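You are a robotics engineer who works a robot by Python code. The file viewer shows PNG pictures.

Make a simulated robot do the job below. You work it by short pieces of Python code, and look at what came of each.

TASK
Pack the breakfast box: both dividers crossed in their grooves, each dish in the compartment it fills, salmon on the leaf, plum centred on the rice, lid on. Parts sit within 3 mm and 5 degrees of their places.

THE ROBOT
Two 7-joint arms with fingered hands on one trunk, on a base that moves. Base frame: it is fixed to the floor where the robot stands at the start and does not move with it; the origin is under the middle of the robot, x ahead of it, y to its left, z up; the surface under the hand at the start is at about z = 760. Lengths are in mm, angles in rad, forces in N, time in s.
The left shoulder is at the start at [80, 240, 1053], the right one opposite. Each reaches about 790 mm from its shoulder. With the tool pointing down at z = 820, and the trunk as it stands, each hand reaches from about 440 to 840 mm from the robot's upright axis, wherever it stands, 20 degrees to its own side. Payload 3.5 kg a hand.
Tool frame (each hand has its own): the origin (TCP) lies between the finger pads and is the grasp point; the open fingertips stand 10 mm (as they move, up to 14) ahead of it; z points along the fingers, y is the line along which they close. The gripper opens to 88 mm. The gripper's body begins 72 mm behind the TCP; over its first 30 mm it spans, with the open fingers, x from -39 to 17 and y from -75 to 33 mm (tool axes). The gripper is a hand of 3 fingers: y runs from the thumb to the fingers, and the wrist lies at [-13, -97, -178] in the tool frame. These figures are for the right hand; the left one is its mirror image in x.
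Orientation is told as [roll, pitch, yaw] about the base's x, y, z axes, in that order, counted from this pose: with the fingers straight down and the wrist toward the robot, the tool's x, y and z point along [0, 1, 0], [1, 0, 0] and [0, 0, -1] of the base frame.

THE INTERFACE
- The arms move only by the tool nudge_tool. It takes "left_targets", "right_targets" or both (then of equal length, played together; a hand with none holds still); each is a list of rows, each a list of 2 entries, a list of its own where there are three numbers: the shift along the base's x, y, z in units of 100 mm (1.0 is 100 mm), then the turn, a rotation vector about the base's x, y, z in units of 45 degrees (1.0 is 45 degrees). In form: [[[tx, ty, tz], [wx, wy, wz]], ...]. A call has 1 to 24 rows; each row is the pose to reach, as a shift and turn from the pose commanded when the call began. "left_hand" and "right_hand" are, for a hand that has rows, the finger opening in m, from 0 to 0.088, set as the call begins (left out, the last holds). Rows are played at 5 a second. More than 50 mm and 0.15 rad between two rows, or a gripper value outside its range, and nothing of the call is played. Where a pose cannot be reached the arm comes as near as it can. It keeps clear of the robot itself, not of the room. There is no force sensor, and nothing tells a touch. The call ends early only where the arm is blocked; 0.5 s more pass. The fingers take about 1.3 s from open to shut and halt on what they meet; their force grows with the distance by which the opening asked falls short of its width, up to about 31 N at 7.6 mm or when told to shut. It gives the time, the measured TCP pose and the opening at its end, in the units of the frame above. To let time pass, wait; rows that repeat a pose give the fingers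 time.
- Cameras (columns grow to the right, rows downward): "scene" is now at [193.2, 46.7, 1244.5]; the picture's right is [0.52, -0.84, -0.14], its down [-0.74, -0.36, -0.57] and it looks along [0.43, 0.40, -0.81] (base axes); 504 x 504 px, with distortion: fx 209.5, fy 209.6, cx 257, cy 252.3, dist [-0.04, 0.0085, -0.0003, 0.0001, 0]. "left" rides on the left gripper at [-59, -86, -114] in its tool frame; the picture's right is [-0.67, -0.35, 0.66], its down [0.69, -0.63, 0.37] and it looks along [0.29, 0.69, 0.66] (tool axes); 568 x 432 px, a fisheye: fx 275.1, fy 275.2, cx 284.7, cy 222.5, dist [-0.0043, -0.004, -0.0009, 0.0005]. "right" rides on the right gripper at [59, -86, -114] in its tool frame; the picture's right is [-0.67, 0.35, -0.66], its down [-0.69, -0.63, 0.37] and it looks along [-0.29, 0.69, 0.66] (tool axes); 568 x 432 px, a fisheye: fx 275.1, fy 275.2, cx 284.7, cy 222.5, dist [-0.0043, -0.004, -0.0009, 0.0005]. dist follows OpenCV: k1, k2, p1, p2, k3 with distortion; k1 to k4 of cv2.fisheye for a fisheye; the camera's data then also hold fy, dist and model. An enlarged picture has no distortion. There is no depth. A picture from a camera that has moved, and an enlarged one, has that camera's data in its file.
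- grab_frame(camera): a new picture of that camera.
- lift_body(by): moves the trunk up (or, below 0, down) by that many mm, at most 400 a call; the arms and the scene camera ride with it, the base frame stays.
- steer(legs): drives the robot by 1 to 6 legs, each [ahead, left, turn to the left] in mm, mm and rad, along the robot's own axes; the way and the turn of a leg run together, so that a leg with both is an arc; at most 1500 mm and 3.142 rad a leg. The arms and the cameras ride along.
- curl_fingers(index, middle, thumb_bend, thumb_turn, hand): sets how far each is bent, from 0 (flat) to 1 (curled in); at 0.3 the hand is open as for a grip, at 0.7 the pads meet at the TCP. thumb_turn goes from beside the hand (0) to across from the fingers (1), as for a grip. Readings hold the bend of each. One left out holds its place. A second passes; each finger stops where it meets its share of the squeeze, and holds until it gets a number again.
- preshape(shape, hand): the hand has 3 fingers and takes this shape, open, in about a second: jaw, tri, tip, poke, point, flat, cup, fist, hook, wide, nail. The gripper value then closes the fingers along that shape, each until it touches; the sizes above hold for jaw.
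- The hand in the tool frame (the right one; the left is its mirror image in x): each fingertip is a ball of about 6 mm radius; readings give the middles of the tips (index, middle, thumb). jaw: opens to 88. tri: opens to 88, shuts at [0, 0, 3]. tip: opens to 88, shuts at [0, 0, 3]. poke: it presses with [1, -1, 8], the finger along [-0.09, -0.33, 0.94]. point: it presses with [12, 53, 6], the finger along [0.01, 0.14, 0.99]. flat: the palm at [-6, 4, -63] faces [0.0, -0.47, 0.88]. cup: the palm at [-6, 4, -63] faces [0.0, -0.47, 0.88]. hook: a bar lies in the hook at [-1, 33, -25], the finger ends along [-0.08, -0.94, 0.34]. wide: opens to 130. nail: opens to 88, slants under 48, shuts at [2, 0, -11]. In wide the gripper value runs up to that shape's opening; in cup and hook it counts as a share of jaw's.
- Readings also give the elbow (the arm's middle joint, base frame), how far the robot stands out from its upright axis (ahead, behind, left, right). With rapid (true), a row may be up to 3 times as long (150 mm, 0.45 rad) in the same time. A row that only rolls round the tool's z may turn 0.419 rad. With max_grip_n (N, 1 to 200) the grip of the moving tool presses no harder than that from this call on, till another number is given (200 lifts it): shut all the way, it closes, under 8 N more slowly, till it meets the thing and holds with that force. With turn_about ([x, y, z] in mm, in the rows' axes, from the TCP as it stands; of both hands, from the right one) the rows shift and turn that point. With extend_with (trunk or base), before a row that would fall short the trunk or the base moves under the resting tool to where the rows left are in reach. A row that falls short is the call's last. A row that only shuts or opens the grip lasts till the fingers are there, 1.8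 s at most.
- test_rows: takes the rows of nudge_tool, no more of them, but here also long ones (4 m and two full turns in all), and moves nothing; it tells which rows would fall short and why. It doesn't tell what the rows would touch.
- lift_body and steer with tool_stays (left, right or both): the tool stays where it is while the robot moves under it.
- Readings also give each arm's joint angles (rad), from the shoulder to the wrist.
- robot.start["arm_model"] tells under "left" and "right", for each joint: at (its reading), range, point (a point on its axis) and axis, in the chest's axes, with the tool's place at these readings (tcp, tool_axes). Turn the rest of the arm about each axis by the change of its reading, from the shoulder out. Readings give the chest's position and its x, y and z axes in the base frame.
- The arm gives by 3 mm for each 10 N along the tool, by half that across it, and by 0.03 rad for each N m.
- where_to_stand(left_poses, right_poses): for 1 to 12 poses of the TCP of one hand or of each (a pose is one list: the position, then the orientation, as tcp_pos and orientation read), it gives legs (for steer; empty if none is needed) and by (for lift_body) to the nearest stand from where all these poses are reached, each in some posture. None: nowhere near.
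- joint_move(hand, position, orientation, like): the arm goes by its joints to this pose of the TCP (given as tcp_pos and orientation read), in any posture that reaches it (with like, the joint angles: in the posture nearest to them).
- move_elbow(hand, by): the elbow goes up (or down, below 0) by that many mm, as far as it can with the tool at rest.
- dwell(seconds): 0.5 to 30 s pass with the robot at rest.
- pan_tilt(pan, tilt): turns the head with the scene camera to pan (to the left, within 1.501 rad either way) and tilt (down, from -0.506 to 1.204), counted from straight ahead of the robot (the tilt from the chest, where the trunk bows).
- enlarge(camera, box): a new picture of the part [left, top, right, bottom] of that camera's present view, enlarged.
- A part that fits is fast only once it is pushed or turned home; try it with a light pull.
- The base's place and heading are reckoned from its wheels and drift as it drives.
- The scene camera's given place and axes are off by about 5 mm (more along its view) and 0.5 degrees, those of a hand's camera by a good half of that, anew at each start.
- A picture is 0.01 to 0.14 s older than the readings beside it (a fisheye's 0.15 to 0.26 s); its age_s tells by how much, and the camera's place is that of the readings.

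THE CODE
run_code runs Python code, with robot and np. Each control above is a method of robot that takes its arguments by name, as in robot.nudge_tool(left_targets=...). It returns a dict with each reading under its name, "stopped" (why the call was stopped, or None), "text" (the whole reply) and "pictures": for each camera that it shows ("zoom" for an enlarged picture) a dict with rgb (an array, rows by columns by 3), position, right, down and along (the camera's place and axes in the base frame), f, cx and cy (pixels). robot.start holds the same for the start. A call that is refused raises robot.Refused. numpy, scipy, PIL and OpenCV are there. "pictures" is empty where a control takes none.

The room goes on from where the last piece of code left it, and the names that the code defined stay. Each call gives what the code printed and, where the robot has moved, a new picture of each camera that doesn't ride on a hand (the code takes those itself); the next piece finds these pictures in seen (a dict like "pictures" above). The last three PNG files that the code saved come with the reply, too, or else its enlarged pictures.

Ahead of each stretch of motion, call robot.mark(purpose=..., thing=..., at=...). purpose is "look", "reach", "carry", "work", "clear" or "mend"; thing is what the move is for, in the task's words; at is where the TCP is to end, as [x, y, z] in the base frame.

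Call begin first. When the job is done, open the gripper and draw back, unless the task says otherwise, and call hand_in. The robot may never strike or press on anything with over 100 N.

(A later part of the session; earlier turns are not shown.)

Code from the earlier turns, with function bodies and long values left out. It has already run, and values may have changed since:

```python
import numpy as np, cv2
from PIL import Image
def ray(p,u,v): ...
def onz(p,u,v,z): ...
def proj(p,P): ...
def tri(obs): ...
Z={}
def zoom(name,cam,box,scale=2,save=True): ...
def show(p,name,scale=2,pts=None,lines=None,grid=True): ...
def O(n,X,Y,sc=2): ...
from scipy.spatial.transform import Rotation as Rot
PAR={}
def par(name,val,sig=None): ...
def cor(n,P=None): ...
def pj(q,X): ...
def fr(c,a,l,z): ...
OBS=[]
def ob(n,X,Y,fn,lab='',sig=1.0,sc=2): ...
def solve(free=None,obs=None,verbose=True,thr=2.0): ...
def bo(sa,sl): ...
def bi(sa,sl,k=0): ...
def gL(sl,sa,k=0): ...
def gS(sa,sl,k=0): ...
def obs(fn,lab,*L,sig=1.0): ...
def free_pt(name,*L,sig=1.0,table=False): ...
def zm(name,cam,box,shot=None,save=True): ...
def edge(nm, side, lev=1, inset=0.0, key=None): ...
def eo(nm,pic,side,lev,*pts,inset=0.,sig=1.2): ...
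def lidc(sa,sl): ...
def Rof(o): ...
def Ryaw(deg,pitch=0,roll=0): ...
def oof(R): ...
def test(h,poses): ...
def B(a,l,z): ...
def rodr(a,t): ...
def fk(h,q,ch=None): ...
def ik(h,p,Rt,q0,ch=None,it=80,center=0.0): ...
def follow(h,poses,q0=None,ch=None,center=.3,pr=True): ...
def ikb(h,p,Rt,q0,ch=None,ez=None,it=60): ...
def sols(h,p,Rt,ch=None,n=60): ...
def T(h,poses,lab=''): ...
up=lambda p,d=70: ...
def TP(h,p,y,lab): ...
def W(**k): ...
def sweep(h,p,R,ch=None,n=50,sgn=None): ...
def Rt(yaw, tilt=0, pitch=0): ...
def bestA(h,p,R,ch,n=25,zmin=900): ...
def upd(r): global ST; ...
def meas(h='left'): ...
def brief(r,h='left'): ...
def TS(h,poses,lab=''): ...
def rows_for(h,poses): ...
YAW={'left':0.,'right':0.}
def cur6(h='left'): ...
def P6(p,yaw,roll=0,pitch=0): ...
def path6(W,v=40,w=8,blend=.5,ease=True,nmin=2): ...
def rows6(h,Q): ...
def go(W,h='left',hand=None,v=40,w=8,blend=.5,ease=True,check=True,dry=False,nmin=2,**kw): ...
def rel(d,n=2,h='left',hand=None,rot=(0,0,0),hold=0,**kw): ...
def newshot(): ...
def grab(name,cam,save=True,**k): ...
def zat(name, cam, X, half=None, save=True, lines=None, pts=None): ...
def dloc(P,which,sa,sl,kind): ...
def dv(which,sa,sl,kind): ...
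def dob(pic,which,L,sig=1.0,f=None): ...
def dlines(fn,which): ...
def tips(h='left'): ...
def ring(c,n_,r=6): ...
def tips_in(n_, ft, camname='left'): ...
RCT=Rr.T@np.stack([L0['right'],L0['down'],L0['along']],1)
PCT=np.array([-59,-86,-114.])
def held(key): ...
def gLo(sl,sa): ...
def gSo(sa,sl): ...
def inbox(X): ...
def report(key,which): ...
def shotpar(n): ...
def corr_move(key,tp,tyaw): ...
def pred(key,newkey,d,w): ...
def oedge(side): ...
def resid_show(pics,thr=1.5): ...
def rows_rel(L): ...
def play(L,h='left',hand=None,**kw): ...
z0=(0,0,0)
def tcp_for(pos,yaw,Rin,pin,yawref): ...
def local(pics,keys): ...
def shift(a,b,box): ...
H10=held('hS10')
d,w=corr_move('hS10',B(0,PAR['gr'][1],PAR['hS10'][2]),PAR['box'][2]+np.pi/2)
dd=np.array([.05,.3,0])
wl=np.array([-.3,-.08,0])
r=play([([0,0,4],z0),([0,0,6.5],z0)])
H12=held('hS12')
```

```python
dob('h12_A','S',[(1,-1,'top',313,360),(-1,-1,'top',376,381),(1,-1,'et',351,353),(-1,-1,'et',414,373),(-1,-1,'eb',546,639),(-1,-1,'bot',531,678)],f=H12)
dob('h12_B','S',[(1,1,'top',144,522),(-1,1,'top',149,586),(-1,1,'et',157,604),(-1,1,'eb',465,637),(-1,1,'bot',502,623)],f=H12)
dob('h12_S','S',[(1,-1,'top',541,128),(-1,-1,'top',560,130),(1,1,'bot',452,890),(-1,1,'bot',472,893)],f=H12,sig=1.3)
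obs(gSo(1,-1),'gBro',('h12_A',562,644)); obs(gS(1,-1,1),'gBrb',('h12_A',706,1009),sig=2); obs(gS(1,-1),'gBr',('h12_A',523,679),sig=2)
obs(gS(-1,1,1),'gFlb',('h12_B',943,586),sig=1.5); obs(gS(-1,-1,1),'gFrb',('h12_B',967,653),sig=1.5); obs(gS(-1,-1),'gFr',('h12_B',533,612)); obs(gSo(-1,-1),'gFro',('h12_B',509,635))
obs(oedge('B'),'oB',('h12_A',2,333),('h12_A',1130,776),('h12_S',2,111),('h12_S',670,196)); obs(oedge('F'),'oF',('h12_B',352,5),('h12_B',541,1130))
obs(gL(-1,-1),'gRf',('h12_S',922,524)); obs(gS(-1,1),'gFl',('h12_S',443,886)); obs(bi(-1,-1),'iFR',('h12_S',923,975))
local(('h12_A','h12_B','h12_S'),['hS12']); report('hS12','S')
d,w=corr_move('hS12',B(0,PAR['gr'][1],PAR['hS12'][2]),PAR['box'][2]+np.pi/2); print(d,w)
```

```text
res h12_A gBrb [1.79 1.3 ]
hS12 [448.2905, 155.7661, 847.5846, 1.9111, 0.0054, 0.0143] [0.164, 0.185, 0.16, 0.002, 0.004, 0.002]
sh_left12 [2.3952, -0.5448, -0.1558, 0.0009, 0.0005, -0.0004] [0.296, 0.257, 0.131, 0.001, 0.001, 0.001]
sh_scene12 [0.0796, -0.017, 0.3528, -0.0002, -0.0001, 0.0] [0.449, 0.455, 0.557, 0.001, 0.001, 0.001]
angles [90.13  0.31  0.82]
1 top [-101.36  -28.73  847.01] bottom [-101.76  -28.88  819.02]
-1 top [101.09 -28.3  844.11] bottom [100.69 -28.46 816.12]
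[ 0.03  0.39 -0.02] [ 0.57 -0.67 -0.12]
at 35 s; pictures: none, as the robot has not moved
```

```python
robot.mark(purpose='carry',thing='short divider',at=[446,155,790])
w2=w*np.array([.6,.6,1]); d2=d+[0,.1,0]
r=play([(d2,w2),(d2+[0,0,-1.5],w2),(d2+[0,0,-3.5],w2),(d2+[0,0,-6],w2)])
print(r['left_fingertips'])
newshot()
zm('h13_A','left',[385,112,480,212])
zm('h13_B','left',[195,305,300,400])
```

```text
t 36.2 stopped None pos [444.7, 156.1, 838.3] ori [ -0.06  -5.04 105.71] open 1.0 q [1.494, 0.546, -1.663, 1.504, 2.363, -2.377, -2.251] elb [362.0, 284.5, 1131.2] chest [8.9, -1.8, 1165.4] base [1.5, -4.9, -0.001]
[[-5.1, 5.3, 2.1], [9.2, 5.3, 3.4], [-1.4, -5.9, 1.0]]
at 36 s; pictures: scene, h13_A.png, h13_B.png
```

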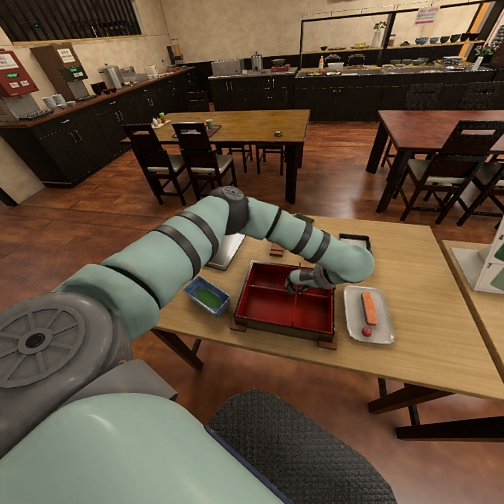

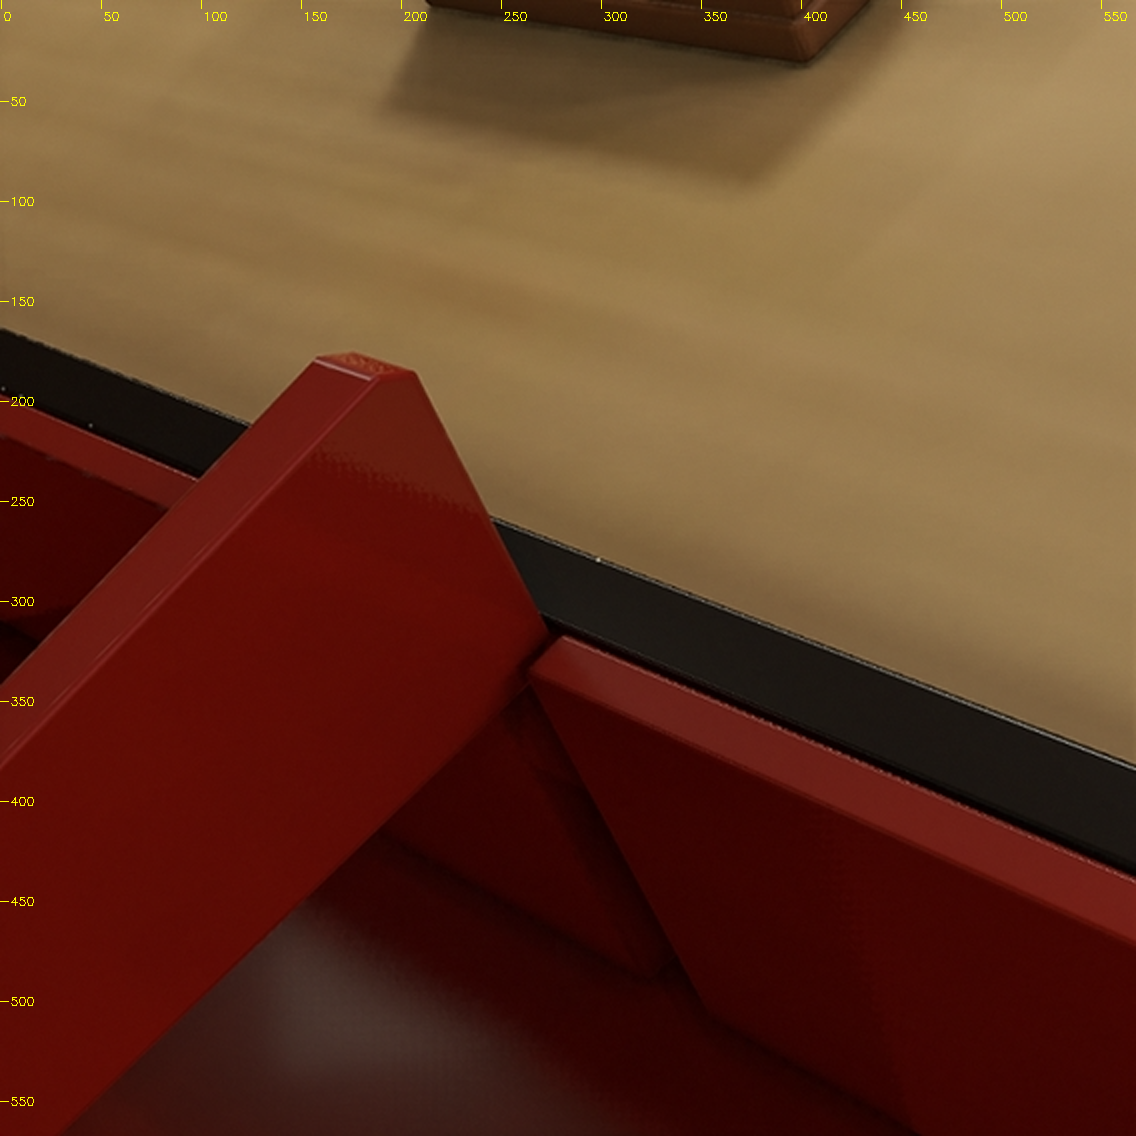

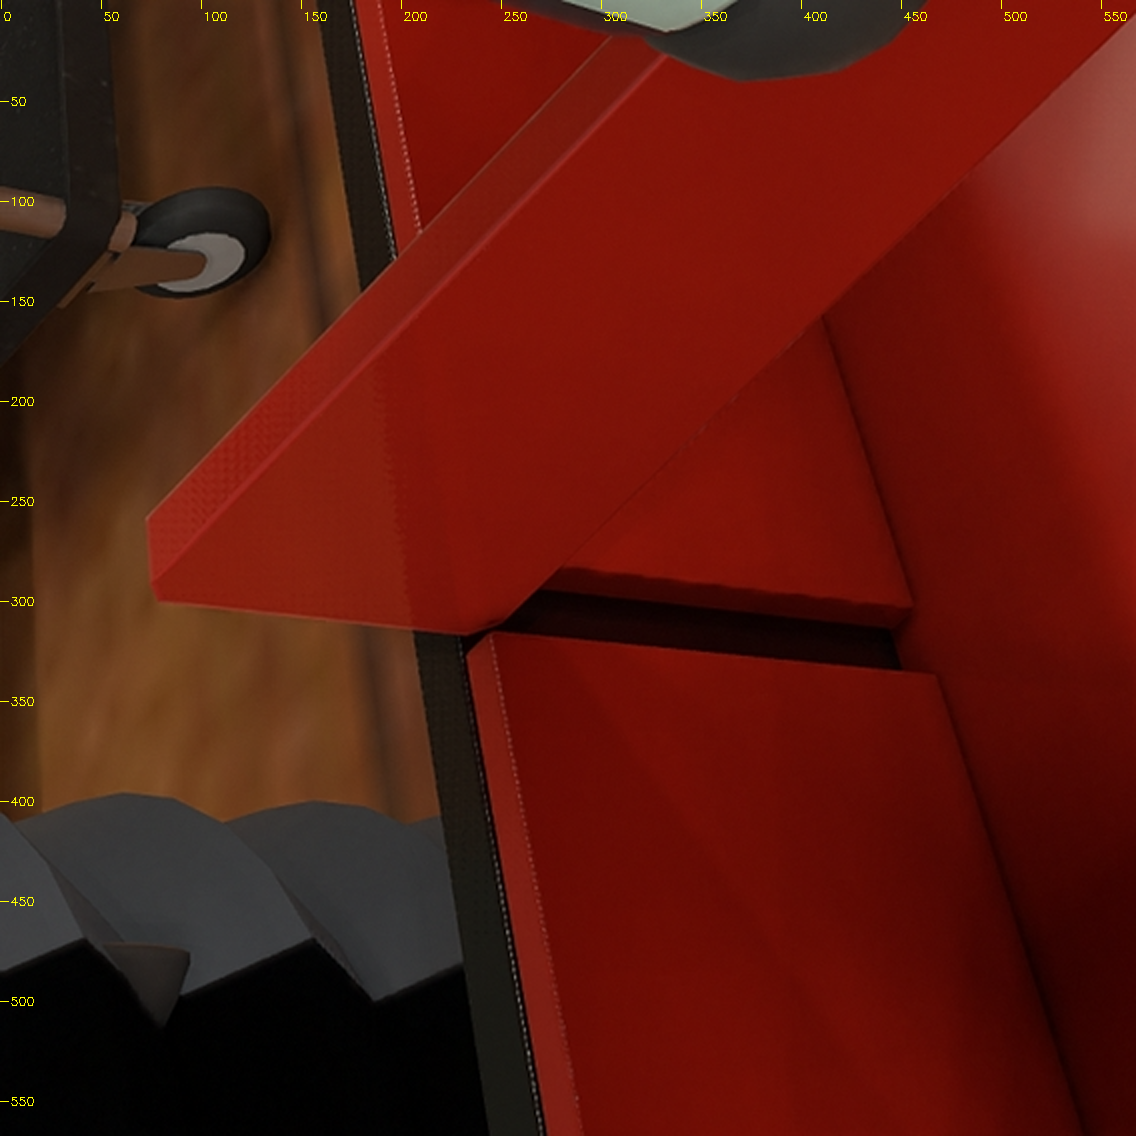

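```python
par('hS13',PAR['hS12']); H13=held('hS13')
dob('h13_A','S',[(1,-1,'top',315,358),(-1,-1,'top',378,379),(1,-1,'et',353,352),(-1,-1,'et',416,372),(-1,-1,'eb',548,637)],f=H13)
dob('h13_B','S',[(1,1,'top',146,519),(-1,1,'top',151,583),(-1,1,'et',159,601),(-1,1,'eb',467,635),(-1,1,'bot',504,621)],f=H13)
obs(gSo(1,-1),'gBro',('h13_A',565,635)); obs(gS(1,-1,1),'gBrb',('h13_A',709,1012),sig=2); obs(gS(1,-1),'gBr',('h13_A',527,670))
obs(gS(-1,1,1),'gFlb',('h13_B',914,607),sig=1.5); obs(gS(-1,-1,1),'gFrb',('h13_B',936,674),sig=1.5); obs(gS(-1,-1),'gFr',('h13_B',492,631)); obs(gSo(-1,-1),'gFro',('h13_B',467,654))
obs(oedge('B'),'oB',('h13_A',2,327),('h13_A',1130,763)); obs(oedge('F'),'oF',('h13_B',320,5),('h13_B',488,1130))
local(('h13_A','h13_B'),['hS13']); report('hS13','S')
```

```text
res h13_A gBrb [1.96 1.5 ]
hS13 [448.1762, 157.4192, 844.0737, 1.9112, 0.0027, 0.0074] [0.231, 0.277, 0.211, 0.003, 0.004, 0.004]
sh_left13 [-1.2678, 0.6889, -2.0362, 0.0, -0.001, -0.0005] [0.295, 0.248, 0.128, 0.001, 0.001, 0.001]
angles [90.13  0.16  0.43]
1 top [-100.91  -27.14  842.8 ] bottom [-101.12  -27.22  814.81]
-1 top [101.55 -26.68 841.29] bottom [101.34 -26.76 813.3 ]
at 36 s; pictures: none, as the robot has not moved
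```

```python
zat('h13_S','scene',[B(110,-28,840),B(-110,-28,840)])
a=Z['h13_S']['rgb']; b=Z['h12_S']['rgb']
def crop(a,box,k=8): x0,y0,x1,y1=box; return cv2.resize(np.clip(a[y0:y1,x0:x1].astype(float)*1.6,0,255).astype(np.uint8),None,fx=k,fy=k,interpolation=cv2.INTER_CUBIC)
Image.fromarray(np.vstack([np.hstack([crop(b,(200,400,260,465)),crop(a,(200,400,260,465))]),np.hstack([crop(b,(245,55,305,115)),crop(a,(245,55,305,115))])])).save('cmp.png')
```

```text
at 36 s; pictures: h13_S.png, cmp.png
```

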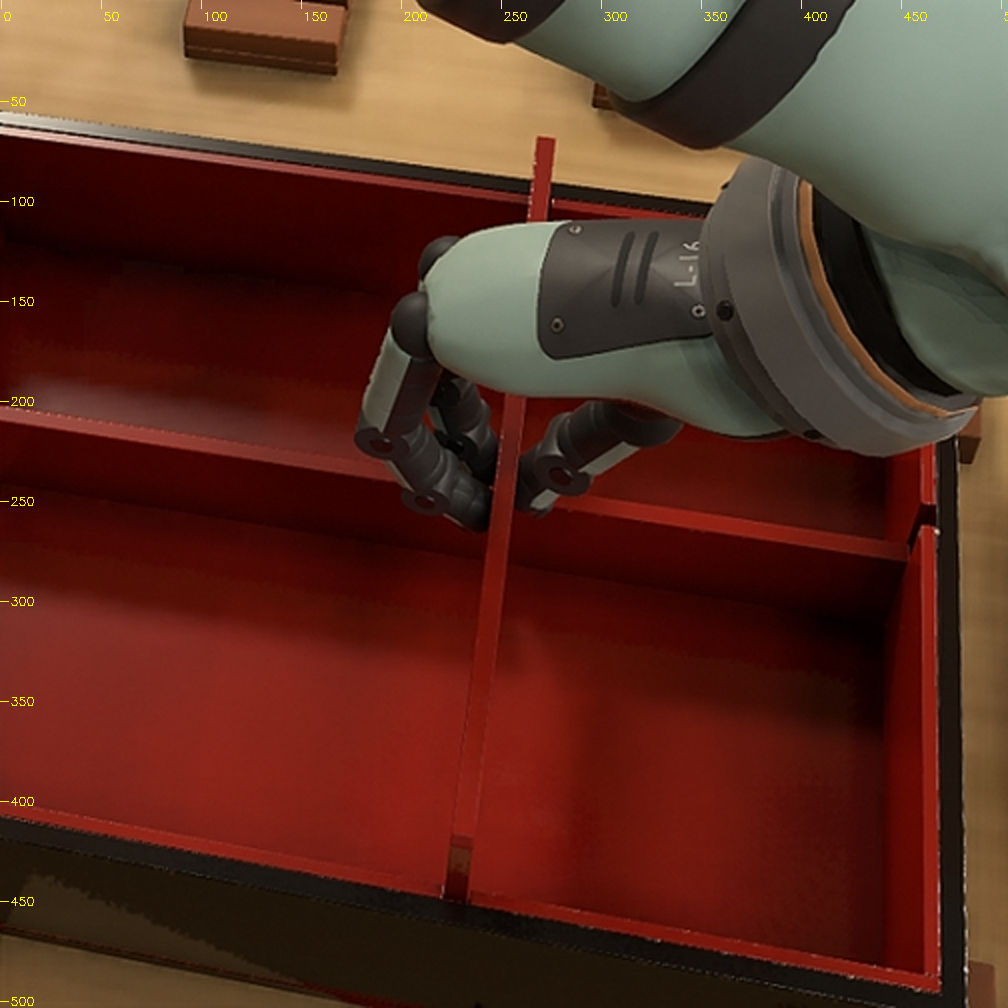

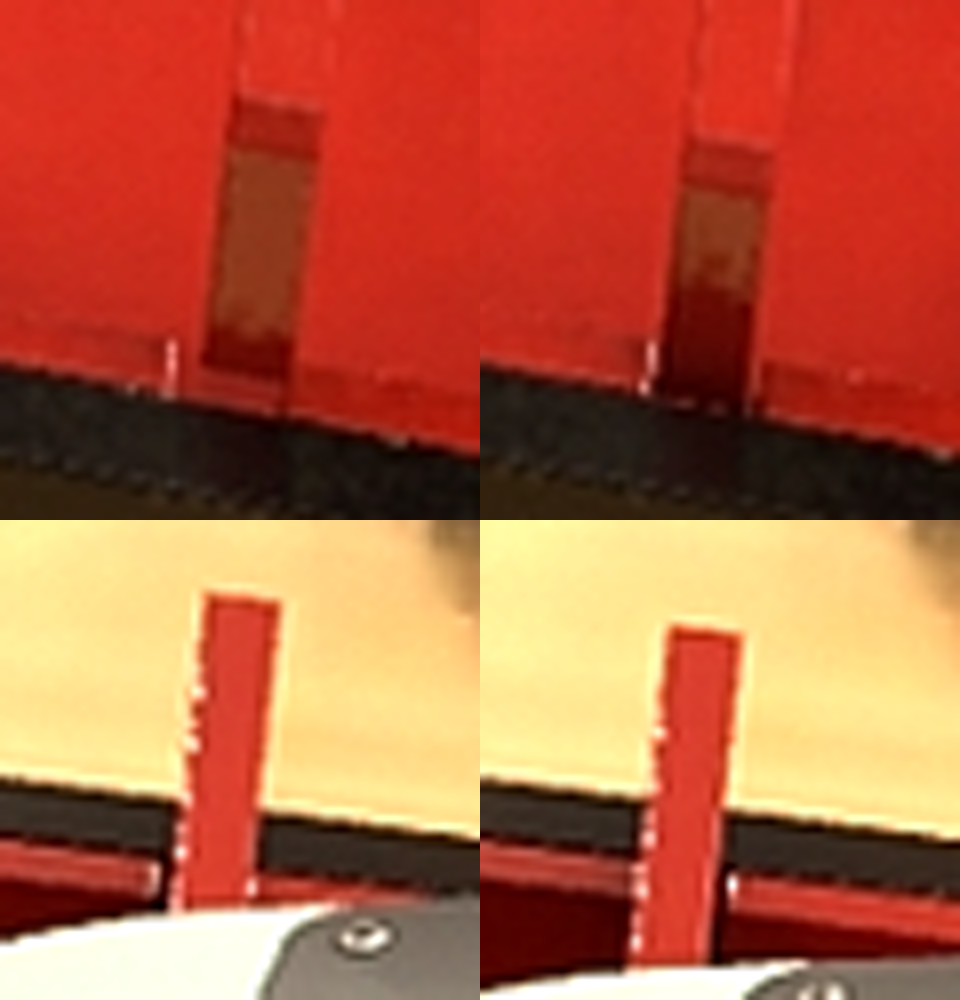

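```python
robot.mark(purpose='carry',thing='short divider',at=[446,155,790])
o=np.array([.1,-.3,0])
r=play([(o+[0,0,-z],z0) for z in (3,8,13,18,24,32,39,44,46.5,47.8)])
print(r['left_fingertips'])
newshot(); grab('L14','left')
zm('h14_A','left',[385,112,490,217])
zm('h14_B','left',[175,300,290,415])
```

```text
t 38.3 stopped None pos [445.8, 156.6, 790.9] ori [ -0.06  -5.04 105.83] open 0.6 q [1.375, 0.482, -1.637, 1.393, 2.22, -2.344, -2.311] elb [353.4, 276.2, 1091.3] chest [8.7, -1.8, 1165.5] base [1.5, -4.9, -0.001]
[[-5.1, 5.3, 2.1], [9.2, 5.3, 3.4], [-1.4, -5.9, 1.0]]
at 38 s; pictures: scene, L14.png, h14_A.png, h14_B.png
```

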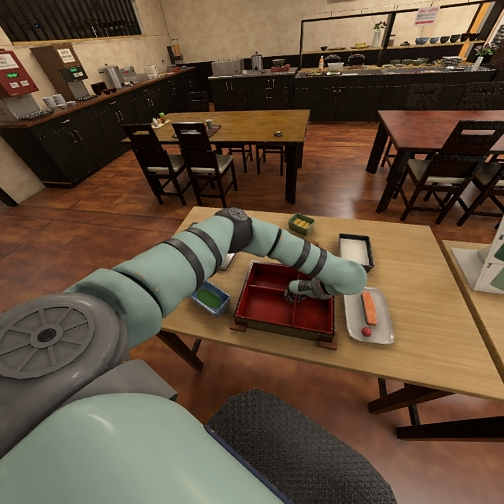

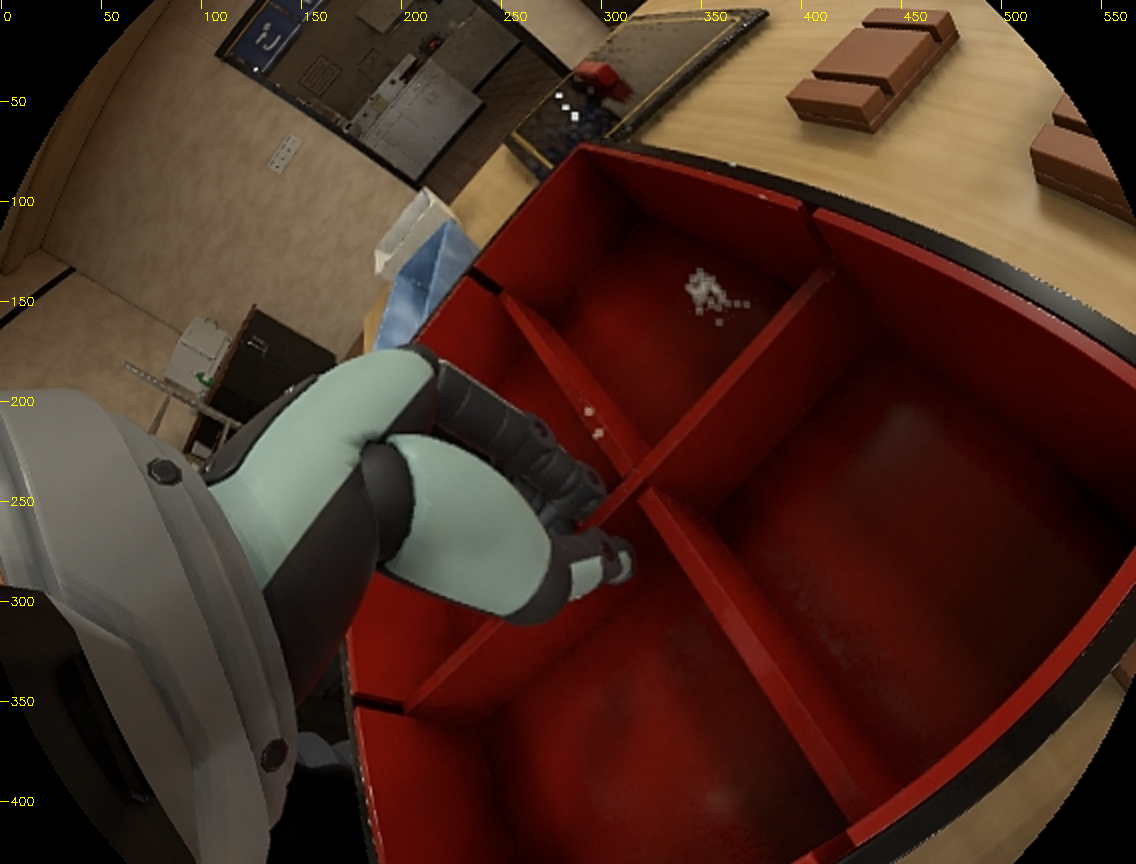

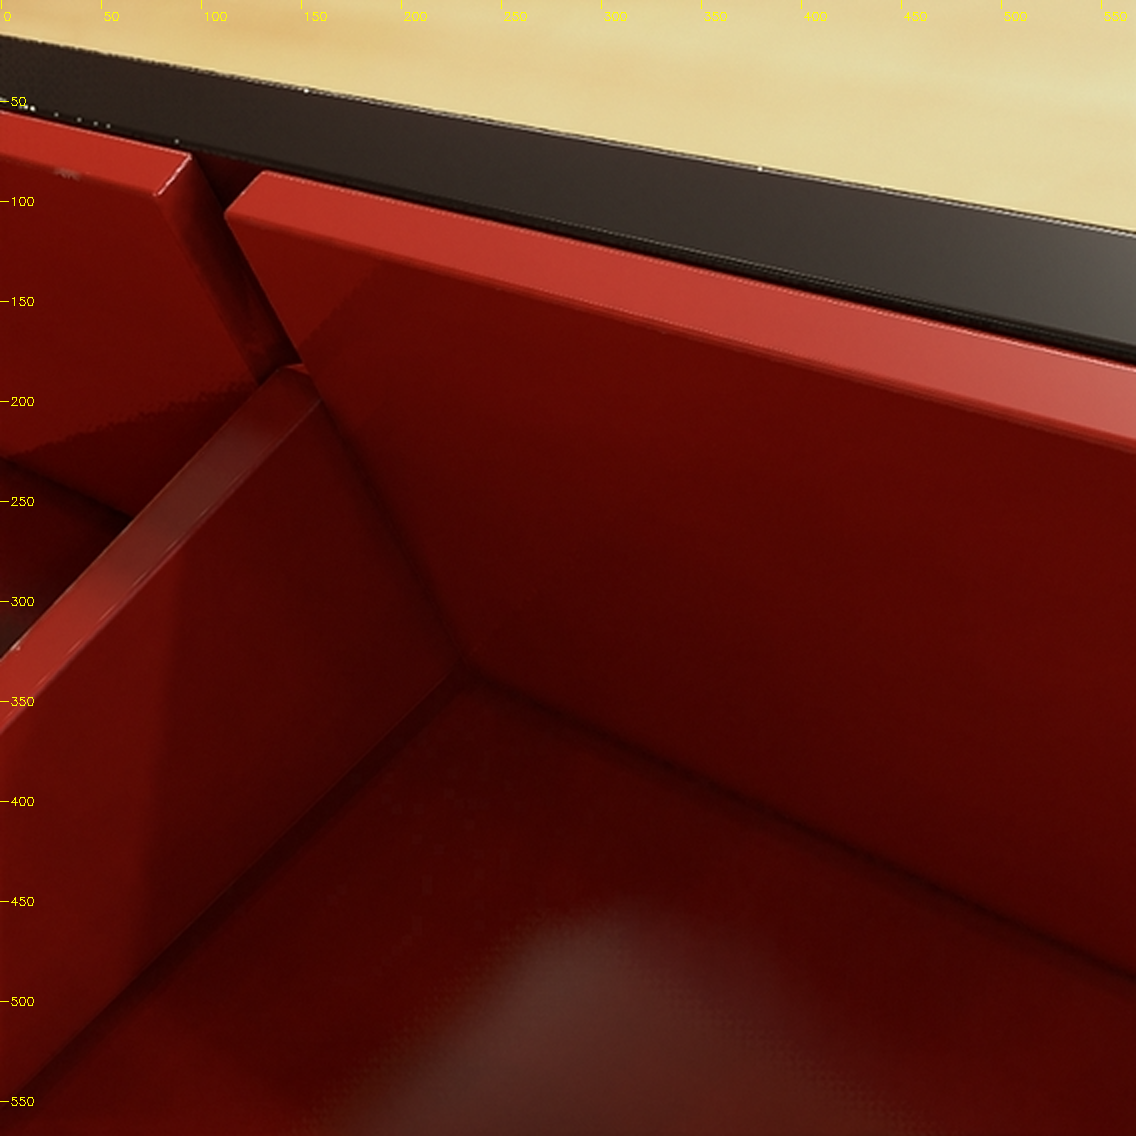

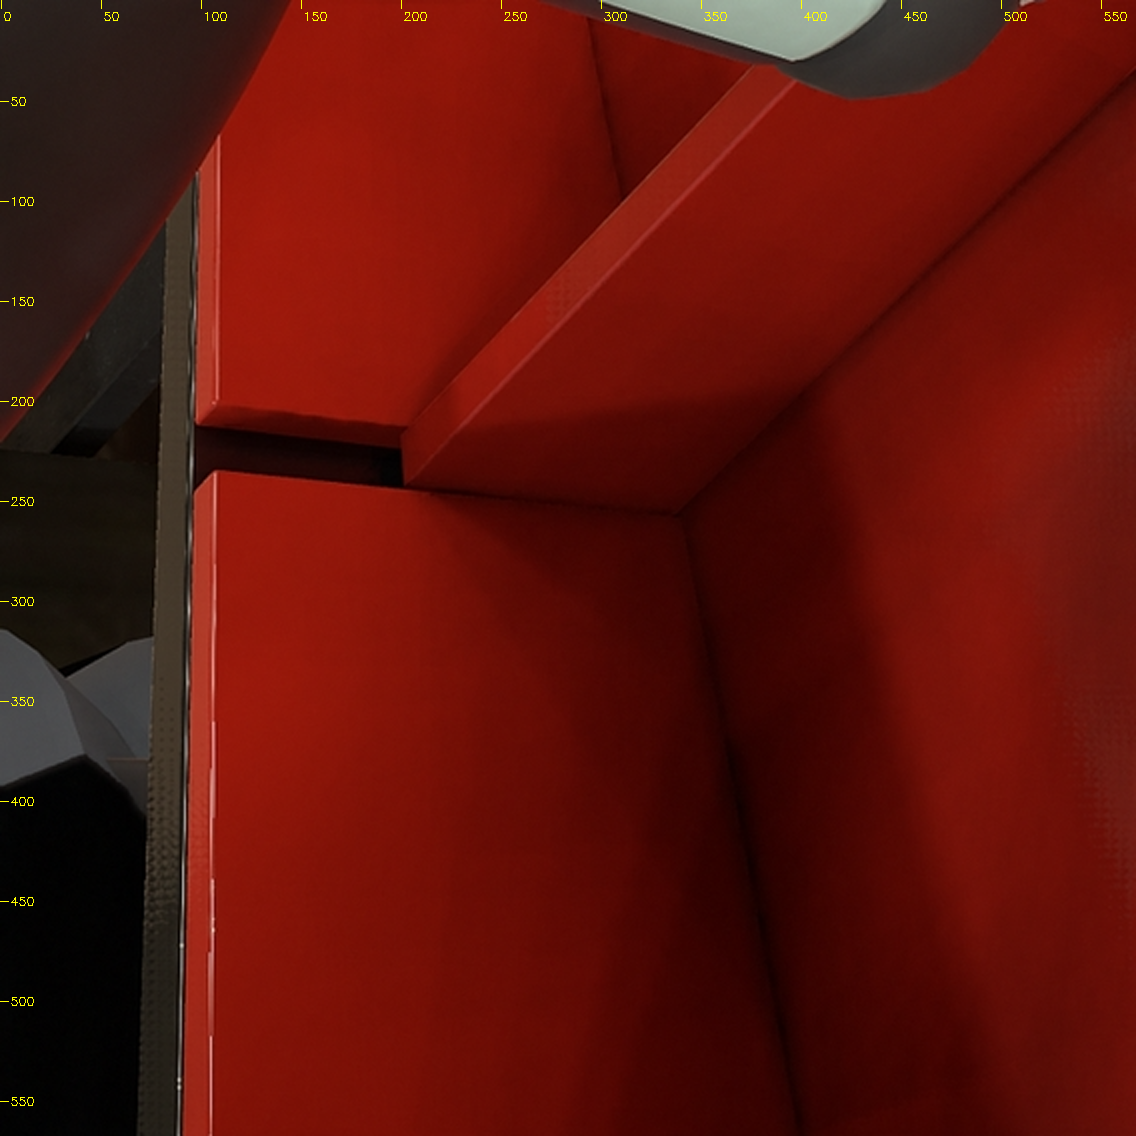

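```python
# rice level: where the rice meets the inner wall
par('ricelev',[20.,9.])
def redge(side):
    def fn(P):
        c=P['rice']; d=P['rice_d']; ha,hl=d[0]-P['ricelev'][1],d[1]-P['ricelev'][1]; z=P['zt'][0]+P['ricelev'][0]
        e={'B':((ha,hl),(ha,-hl)),'L':((ha,hl),(-ha,hl)),'R':((ha,-hl),(-ha,-hl))}[side]; return (fr(c,*e[0],z),fr(c,*e[1],z))
    return fn
n0=len(OBS)
obs(redge('R'),'rl',('r7',480,452),('r7',1130,241),('rice_l',330,533),('rice_l',885,403),('rice_s',612,330),('rice_s',674,645))
obs(redge('B'),'rl',('r7',180,768),('r7',440,475),('rice_s',240,307),('rice_s',590,312),('rice_l',152,803),('rice_l',300,552)); obs(redge('L'),'rl',('rice_s',223,320),('rice_s',250,615))
solve(free=['ricelev'],obs=OBS[n0:])
# thumb joints in the tool frame
def intool(n_,X,Y,xpl):
    o,dn=ray(cor(n_),(X+.5)/2-.5,(Y+.5)/2-.5); p=Z[n_]; Rc=np.stack([p['right'],p['down'],p['along']],1); Rtl=Rc@RCT.T; t=np.array(p['position'])-Rtl@PCT
    o=Rtl.T@(o-t); dn=Rtl.T@dn; return o+dn*(xpl-o[0])/dn[0]
for n_,L in (('L0',[(655,655,-7),(560,622,0),(682,698,0)]),('L1',[(632,603,-8),(545,612,0),(638,598,0)]),('L2',[(612,572,-8),(535,592,0),(622,570,0)])):
    print(n_,[intool(n_,*a).round() for a in L])
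def chest_at(dz):
    f=dz/100; pit=np.radians(14.75+(6.97-14.75)*f)
    return {'p':np.array([48.6+(8.6-48.6)*f,0,1059.1+(1166-1059.1)*f]),'R':Rot.from_euler('y',pit).as_matrix()}
P_={'rice pick':([729,57,792],19.6),'rice up':([729,57,850],19.6),'rice place':(B(-41,51,860),-70.6),'green wall':([750,294,795],-7),'green c':([785,290,795],-7),'green diag':([785,290,795],45),'green place':(B(59,-79,860),19.4),'white place':(B(-41,-79,860),-70.6),'salmon pick':([520,-35,780],-70),'salmon place':(B(59,51,840),19.4),'lid place':(B(0,0,860),19.4),'lid pick':([513,588,778],12)}
for dz in (-50,0,30,60):
    print('dz',dz)
    for k,(p,y) in P_.items():
        q,e,pts=ikb('left',np.array(p,float),Ryaw(y),[1.0,.7,-.7,1.4,1.2+(-y/100),-1.5,1.0+y/60],chest_at(dz),it=150); print('   %-13s q4 %.2f err %.3f'%(k,q[3],e),end=';')
    print()
```

```text
cost 5.862606741995774 n 14
ricelev [24.2238, 8.7737] +- [0.266, 0.3099]
  res rice_s rl [-2.06]
  res rice_s rl [-2.55]
L0 [array([ -7., -44., -10.]), array([  0., -32., -29.]), array([  0., -51.,   6.])]
L1 [array([ -8., -29.,  -8.]), array([  0., -30., -30.]), array([  0., -17.,  14.])]
L2 [array([ -8., -20., -14.]), array([  0., -25., -35.]), array([ 0., -7.,  9.])]
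dz -50
   rice pick     q4 1.00 err 0.000;   rice up       q4 1.01 err 0.000;   rice place    q4 2.41 err 0.000;   green wall    q4 1.06 err 0.000;   green c       q4 0.74 err 0.000;   green diag    q4 0.58 err 0.001;   green place   q4 2.17 err 0.000;   white place   q4 2.32 err 0.000;   salmon pick   q4 1.78 err 0.000;   salmon place  q4 2.42 err 0.000;   lid place     q4 2.51 err 0.021;   lid pick      q4 1.53 err 0.000;
dz 0
   rice pick     q4 0.73 err 0.000;   rice up       q4 0.81 err 0.000;   rice place    q4 2.36 err 0.000;   green wall    q4 0.82 err 0.000;   green c       q4 0.13 err 0.018;   green diag    q4 0.13 err 0.101;   green place   q4 2.08 err 0.000;   white place   q4 2.24 err 0.000;   salmon pick   q4 1.64 err 0.000;   salmon place  q4 2.33 err 0.000;   lid place     q4 2.46 err 0.000;   lid pick      q4 1.44 err 0.001;
dz 30
   rice pick     q4 0.41 err 0.000;   rice up       q4 0.62 err 0.000;   rice place    q4 2.30 err 0.000;   green wall    q4 0.58 err 0.000;   green c       q4 0.11 err 0.220;   green diag    q4 0.07 err 0.179;   green place   q4 2.02 err 0.001;   white place   q4 2.18 err 0.000;   salmon pick   q4 1.54 err 0.000;   salmon place  q4 2.26 err 0.000;   lid place     q4 2.39 err 0.000;   lid pick      q4 1.35 err 0.000;
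dz 60
   rice pick     q4 0.14 err 0.125;   rice up       q4 0.20 err 0.012;   rice place    q4 2.22 err 0.000;   green wall    q4 0.05 err 0.082;   green c       q4 0.04 err 0.383;   green diag    q4 0.03 err 0.275;   green place   q4 1.94 err 0.000;   white place   q4 2.10 err 0.001;   salmon pick   q4 1.41 err 0.000;   salmon place  q4 2.17 err 0.000;   lid place     q4 2.31 err 0.000;   lid pick      q4 1.24 err 0.000;
at 38 s; pictures: none, as the robot has not moved
```

```python
YAW['left']=-254.
robot.mark(purpose='clear',thing='short divider',at=[446,156,850])
r=rel([0,0,0],n=1,hand=22)
c=cur6(); yr=np.degrees(PAR['rice'][2]); print(c,yr)
robot.mark(purpose='reach',thing='rice dish',at=[729,57,788])
W=[P6([c[0],c[1],853],c[5],c[3],c[4]),P6([490,200,862],-130),P6([700,62,945],yr)]
r=go(W,v=32,w=15,blend=[(.4,.12),(.5,.5)])
```

```text
t 39.6 stopped None pos [445.1, 156.2, 789.2] ori [ -0.06  -5.04 105.71] open 20.5 q [1.374, 0.48, -1.637, 1.391, 2.217, -2.342, -2.311] elb [354.3, 278.2, 1088.7] chest [8.9, -1.8, 1165.5] base [1.5, -4.9, -0.001]
[ 445.1   156.2   789.2    -0.06   -5.04 -254.29] 19.55264104765203
22 rows; err [ 1.6  -0.9  -1.3  -0.23  0.23 -0.01]
t 44.9 stopped None pos [701.6, 61.1, 943.7] ori [-0.23  0.23 19.54] open 21.2 q [1.758, 0.314, -1.782, 0.705, 1.703, -1.194, 1.602] elb [367.8, 197.1, 1188.5] chest [10.2, -1.6, 1167.3] base [1.5, -4.9, -0.001]
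at 45 s; pictures: scene
```

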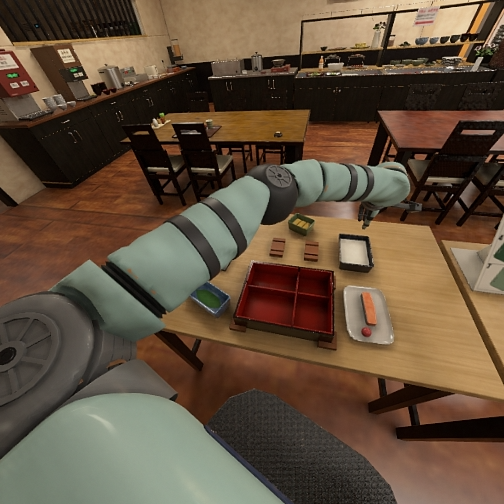

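```python
newshot(); zat('div_done','scene',[B(108,137,815),B(-108,-137,815),B(-108,137,815),B(108,-137,815)])
robot.mark(purpose='reach',thing='rice dish',at=[729,57,788])
r=robot.lift_body(by=-100); upd(r); brief(r)
r=robot.preshape(shape='wide',hand='left'); upd(r); brief(r); print(r['left_fingertips'],r['left_bend'])
newshot(); grab('L16','left',save=False)
def dishlines(nm,key=None):
    return [list(edge(nm,sd,lv,key=key)(PAR)) for sd in 'BFLR' for lv in (0,1)]
show(cor('L16'),'L16',2,lines=dishlines('rice')+[ring(x,'L16') for x in tips_in('L16',r['left_fingertips'])])
```

```text
t 46.7 stopped None pos [699.2, 61.1, 847.6] ori [-0.34  0.   19.31] open 21.2 q [1.604, 0.485, -1.1, 1.119, 1.264, -1.712, 1.826] elb [406.1, 254.6, 1021.0] chest [48.5, -1.1, 1059.5] base [1.5, -4.9, -0.001]
t 47.6 stopped None pos [699.5, 61.0, 844.5] ori [-0.17  0.17 19.31] open 127.8 q [1.602, 0.483, -1.103, 1.114, 1.264, -1.709, 1.824] elb [406.1, 254.6, 1021.0] chest [49.4, -1.1, 1058.6] base [1.5, -4.9, -0.001]
[[-4.5, 69.0, -11.7], [10.2, 67.5, -8.9], [0.8, -69.5, -11.5]] [0.14, 0.17, 0.0, 1.0]
at 48 s; pictures: scene, div_done.png, L16.png
```

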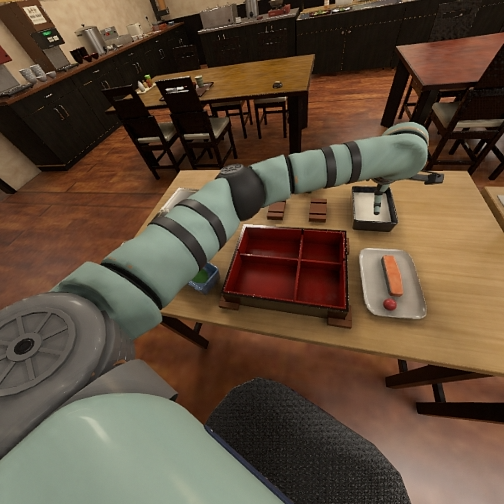

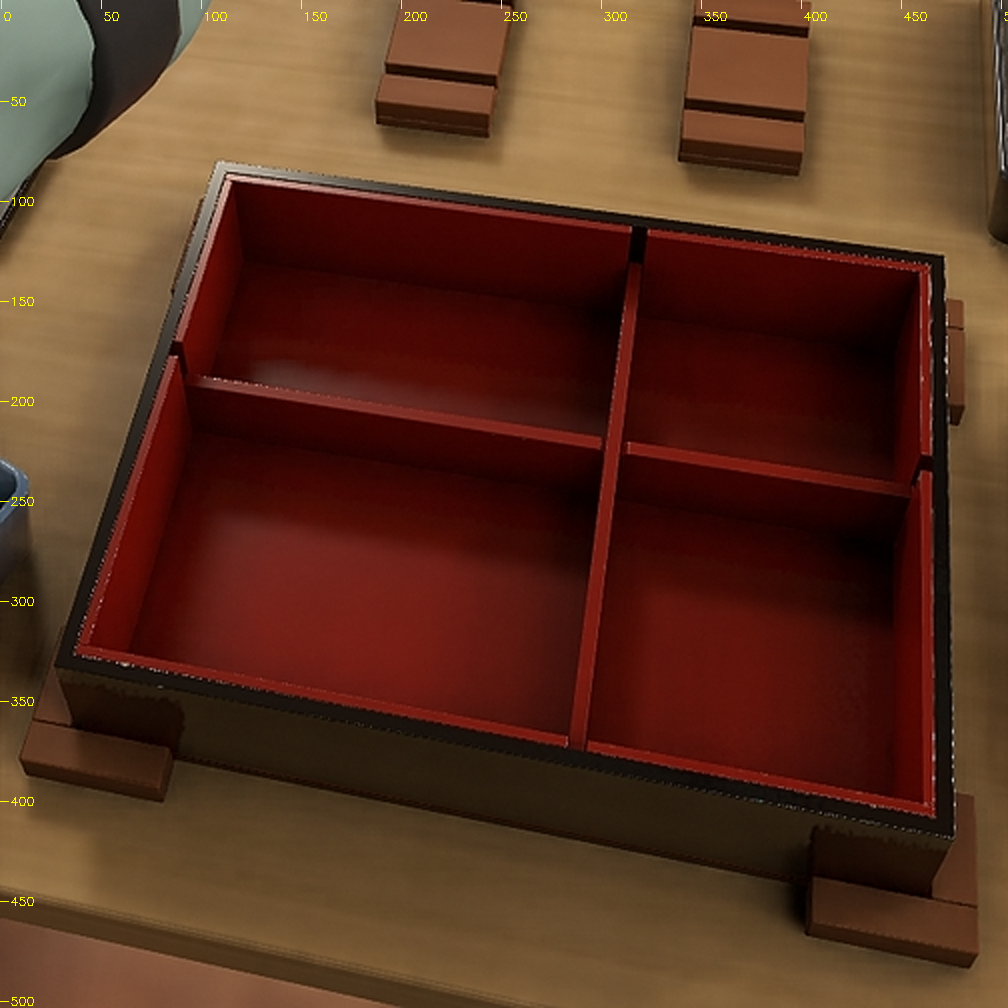

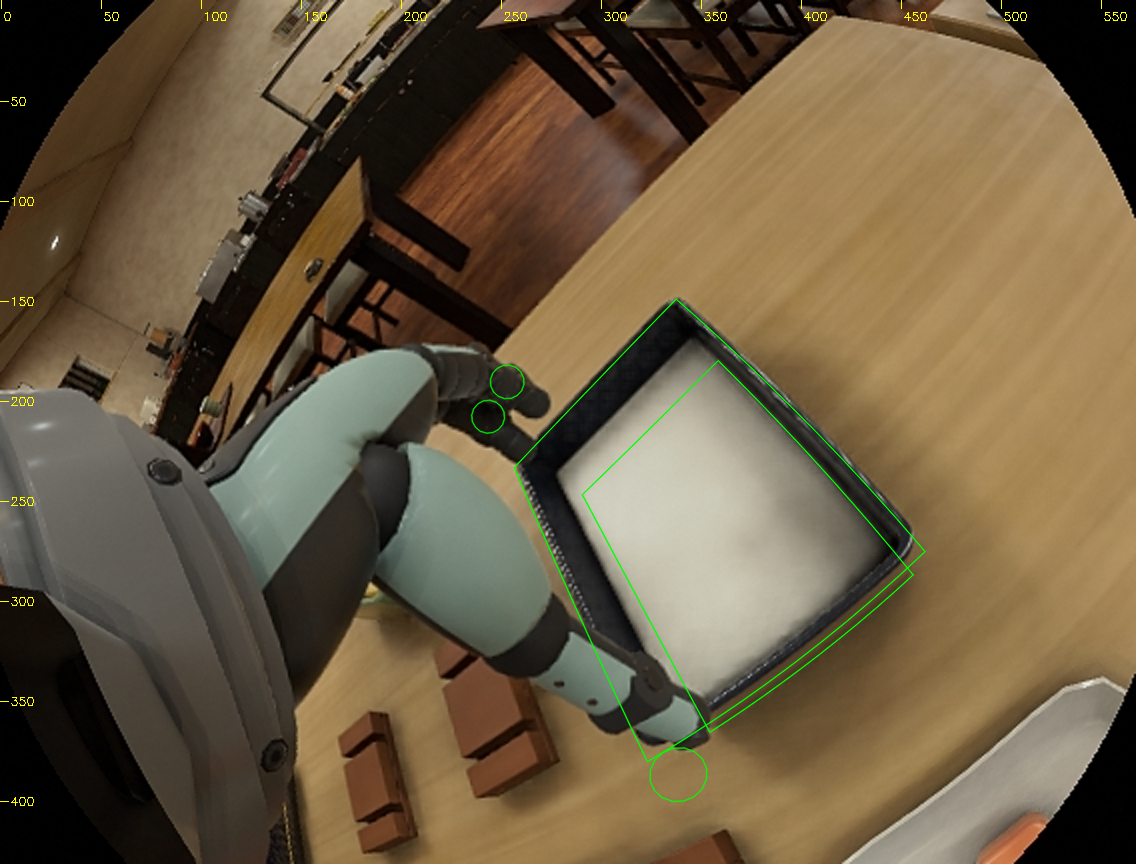

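```python
robot.mark(purpose='reach',thing='rice dish',at=[729,57,786])
rc=PAR['rice']
r=go([P6([rc[0],rc[1],825],yr),P6([rc[0],rc[1],806],yr)],hand=108,v=14)
print(r['left_fingertips'],r['left_bend'])
newshot()
zm('w17_F','left',[225,140,345,260],save=False); zm('w17_T','left',[275,290,395,410],save=False); grab('L17','left',save=False)
for n in ('w17_F','w17_T','L17'):
    show(cor(n),n,2,lines=[list(edge('rice',sd,1)(PAR)) for sd in 'BFLR']+[ring(x,n) for x in tips_in(n,r['left_fingertips'])])
```

```text
6 rows; err [ 1.36  0.78 -1.9   0.06 -0.11  0.27]
t 49.2 stopped None pos [730.1, 57.4, 804.1] ori [ 0.06 -0.11 19.82] open 107.4 q [1.604, 0.346, -1.126, 0.812, 1.154, -1.497, 1.662] elb [406.0, 215.8, 1007.8] chest [49.4, -1.2, 1058.6] base [1.5, -4.9, -0.001]
[[-4.9, 59.1, -3.0], [8.2, 61.2, -2.4], [0.0, -60.6, -3.5]] [0.23, 0.23, 0.0, 1.0]
at 49 s; pictures: scene, w17_F.png, w17_T.png, L17.png
```

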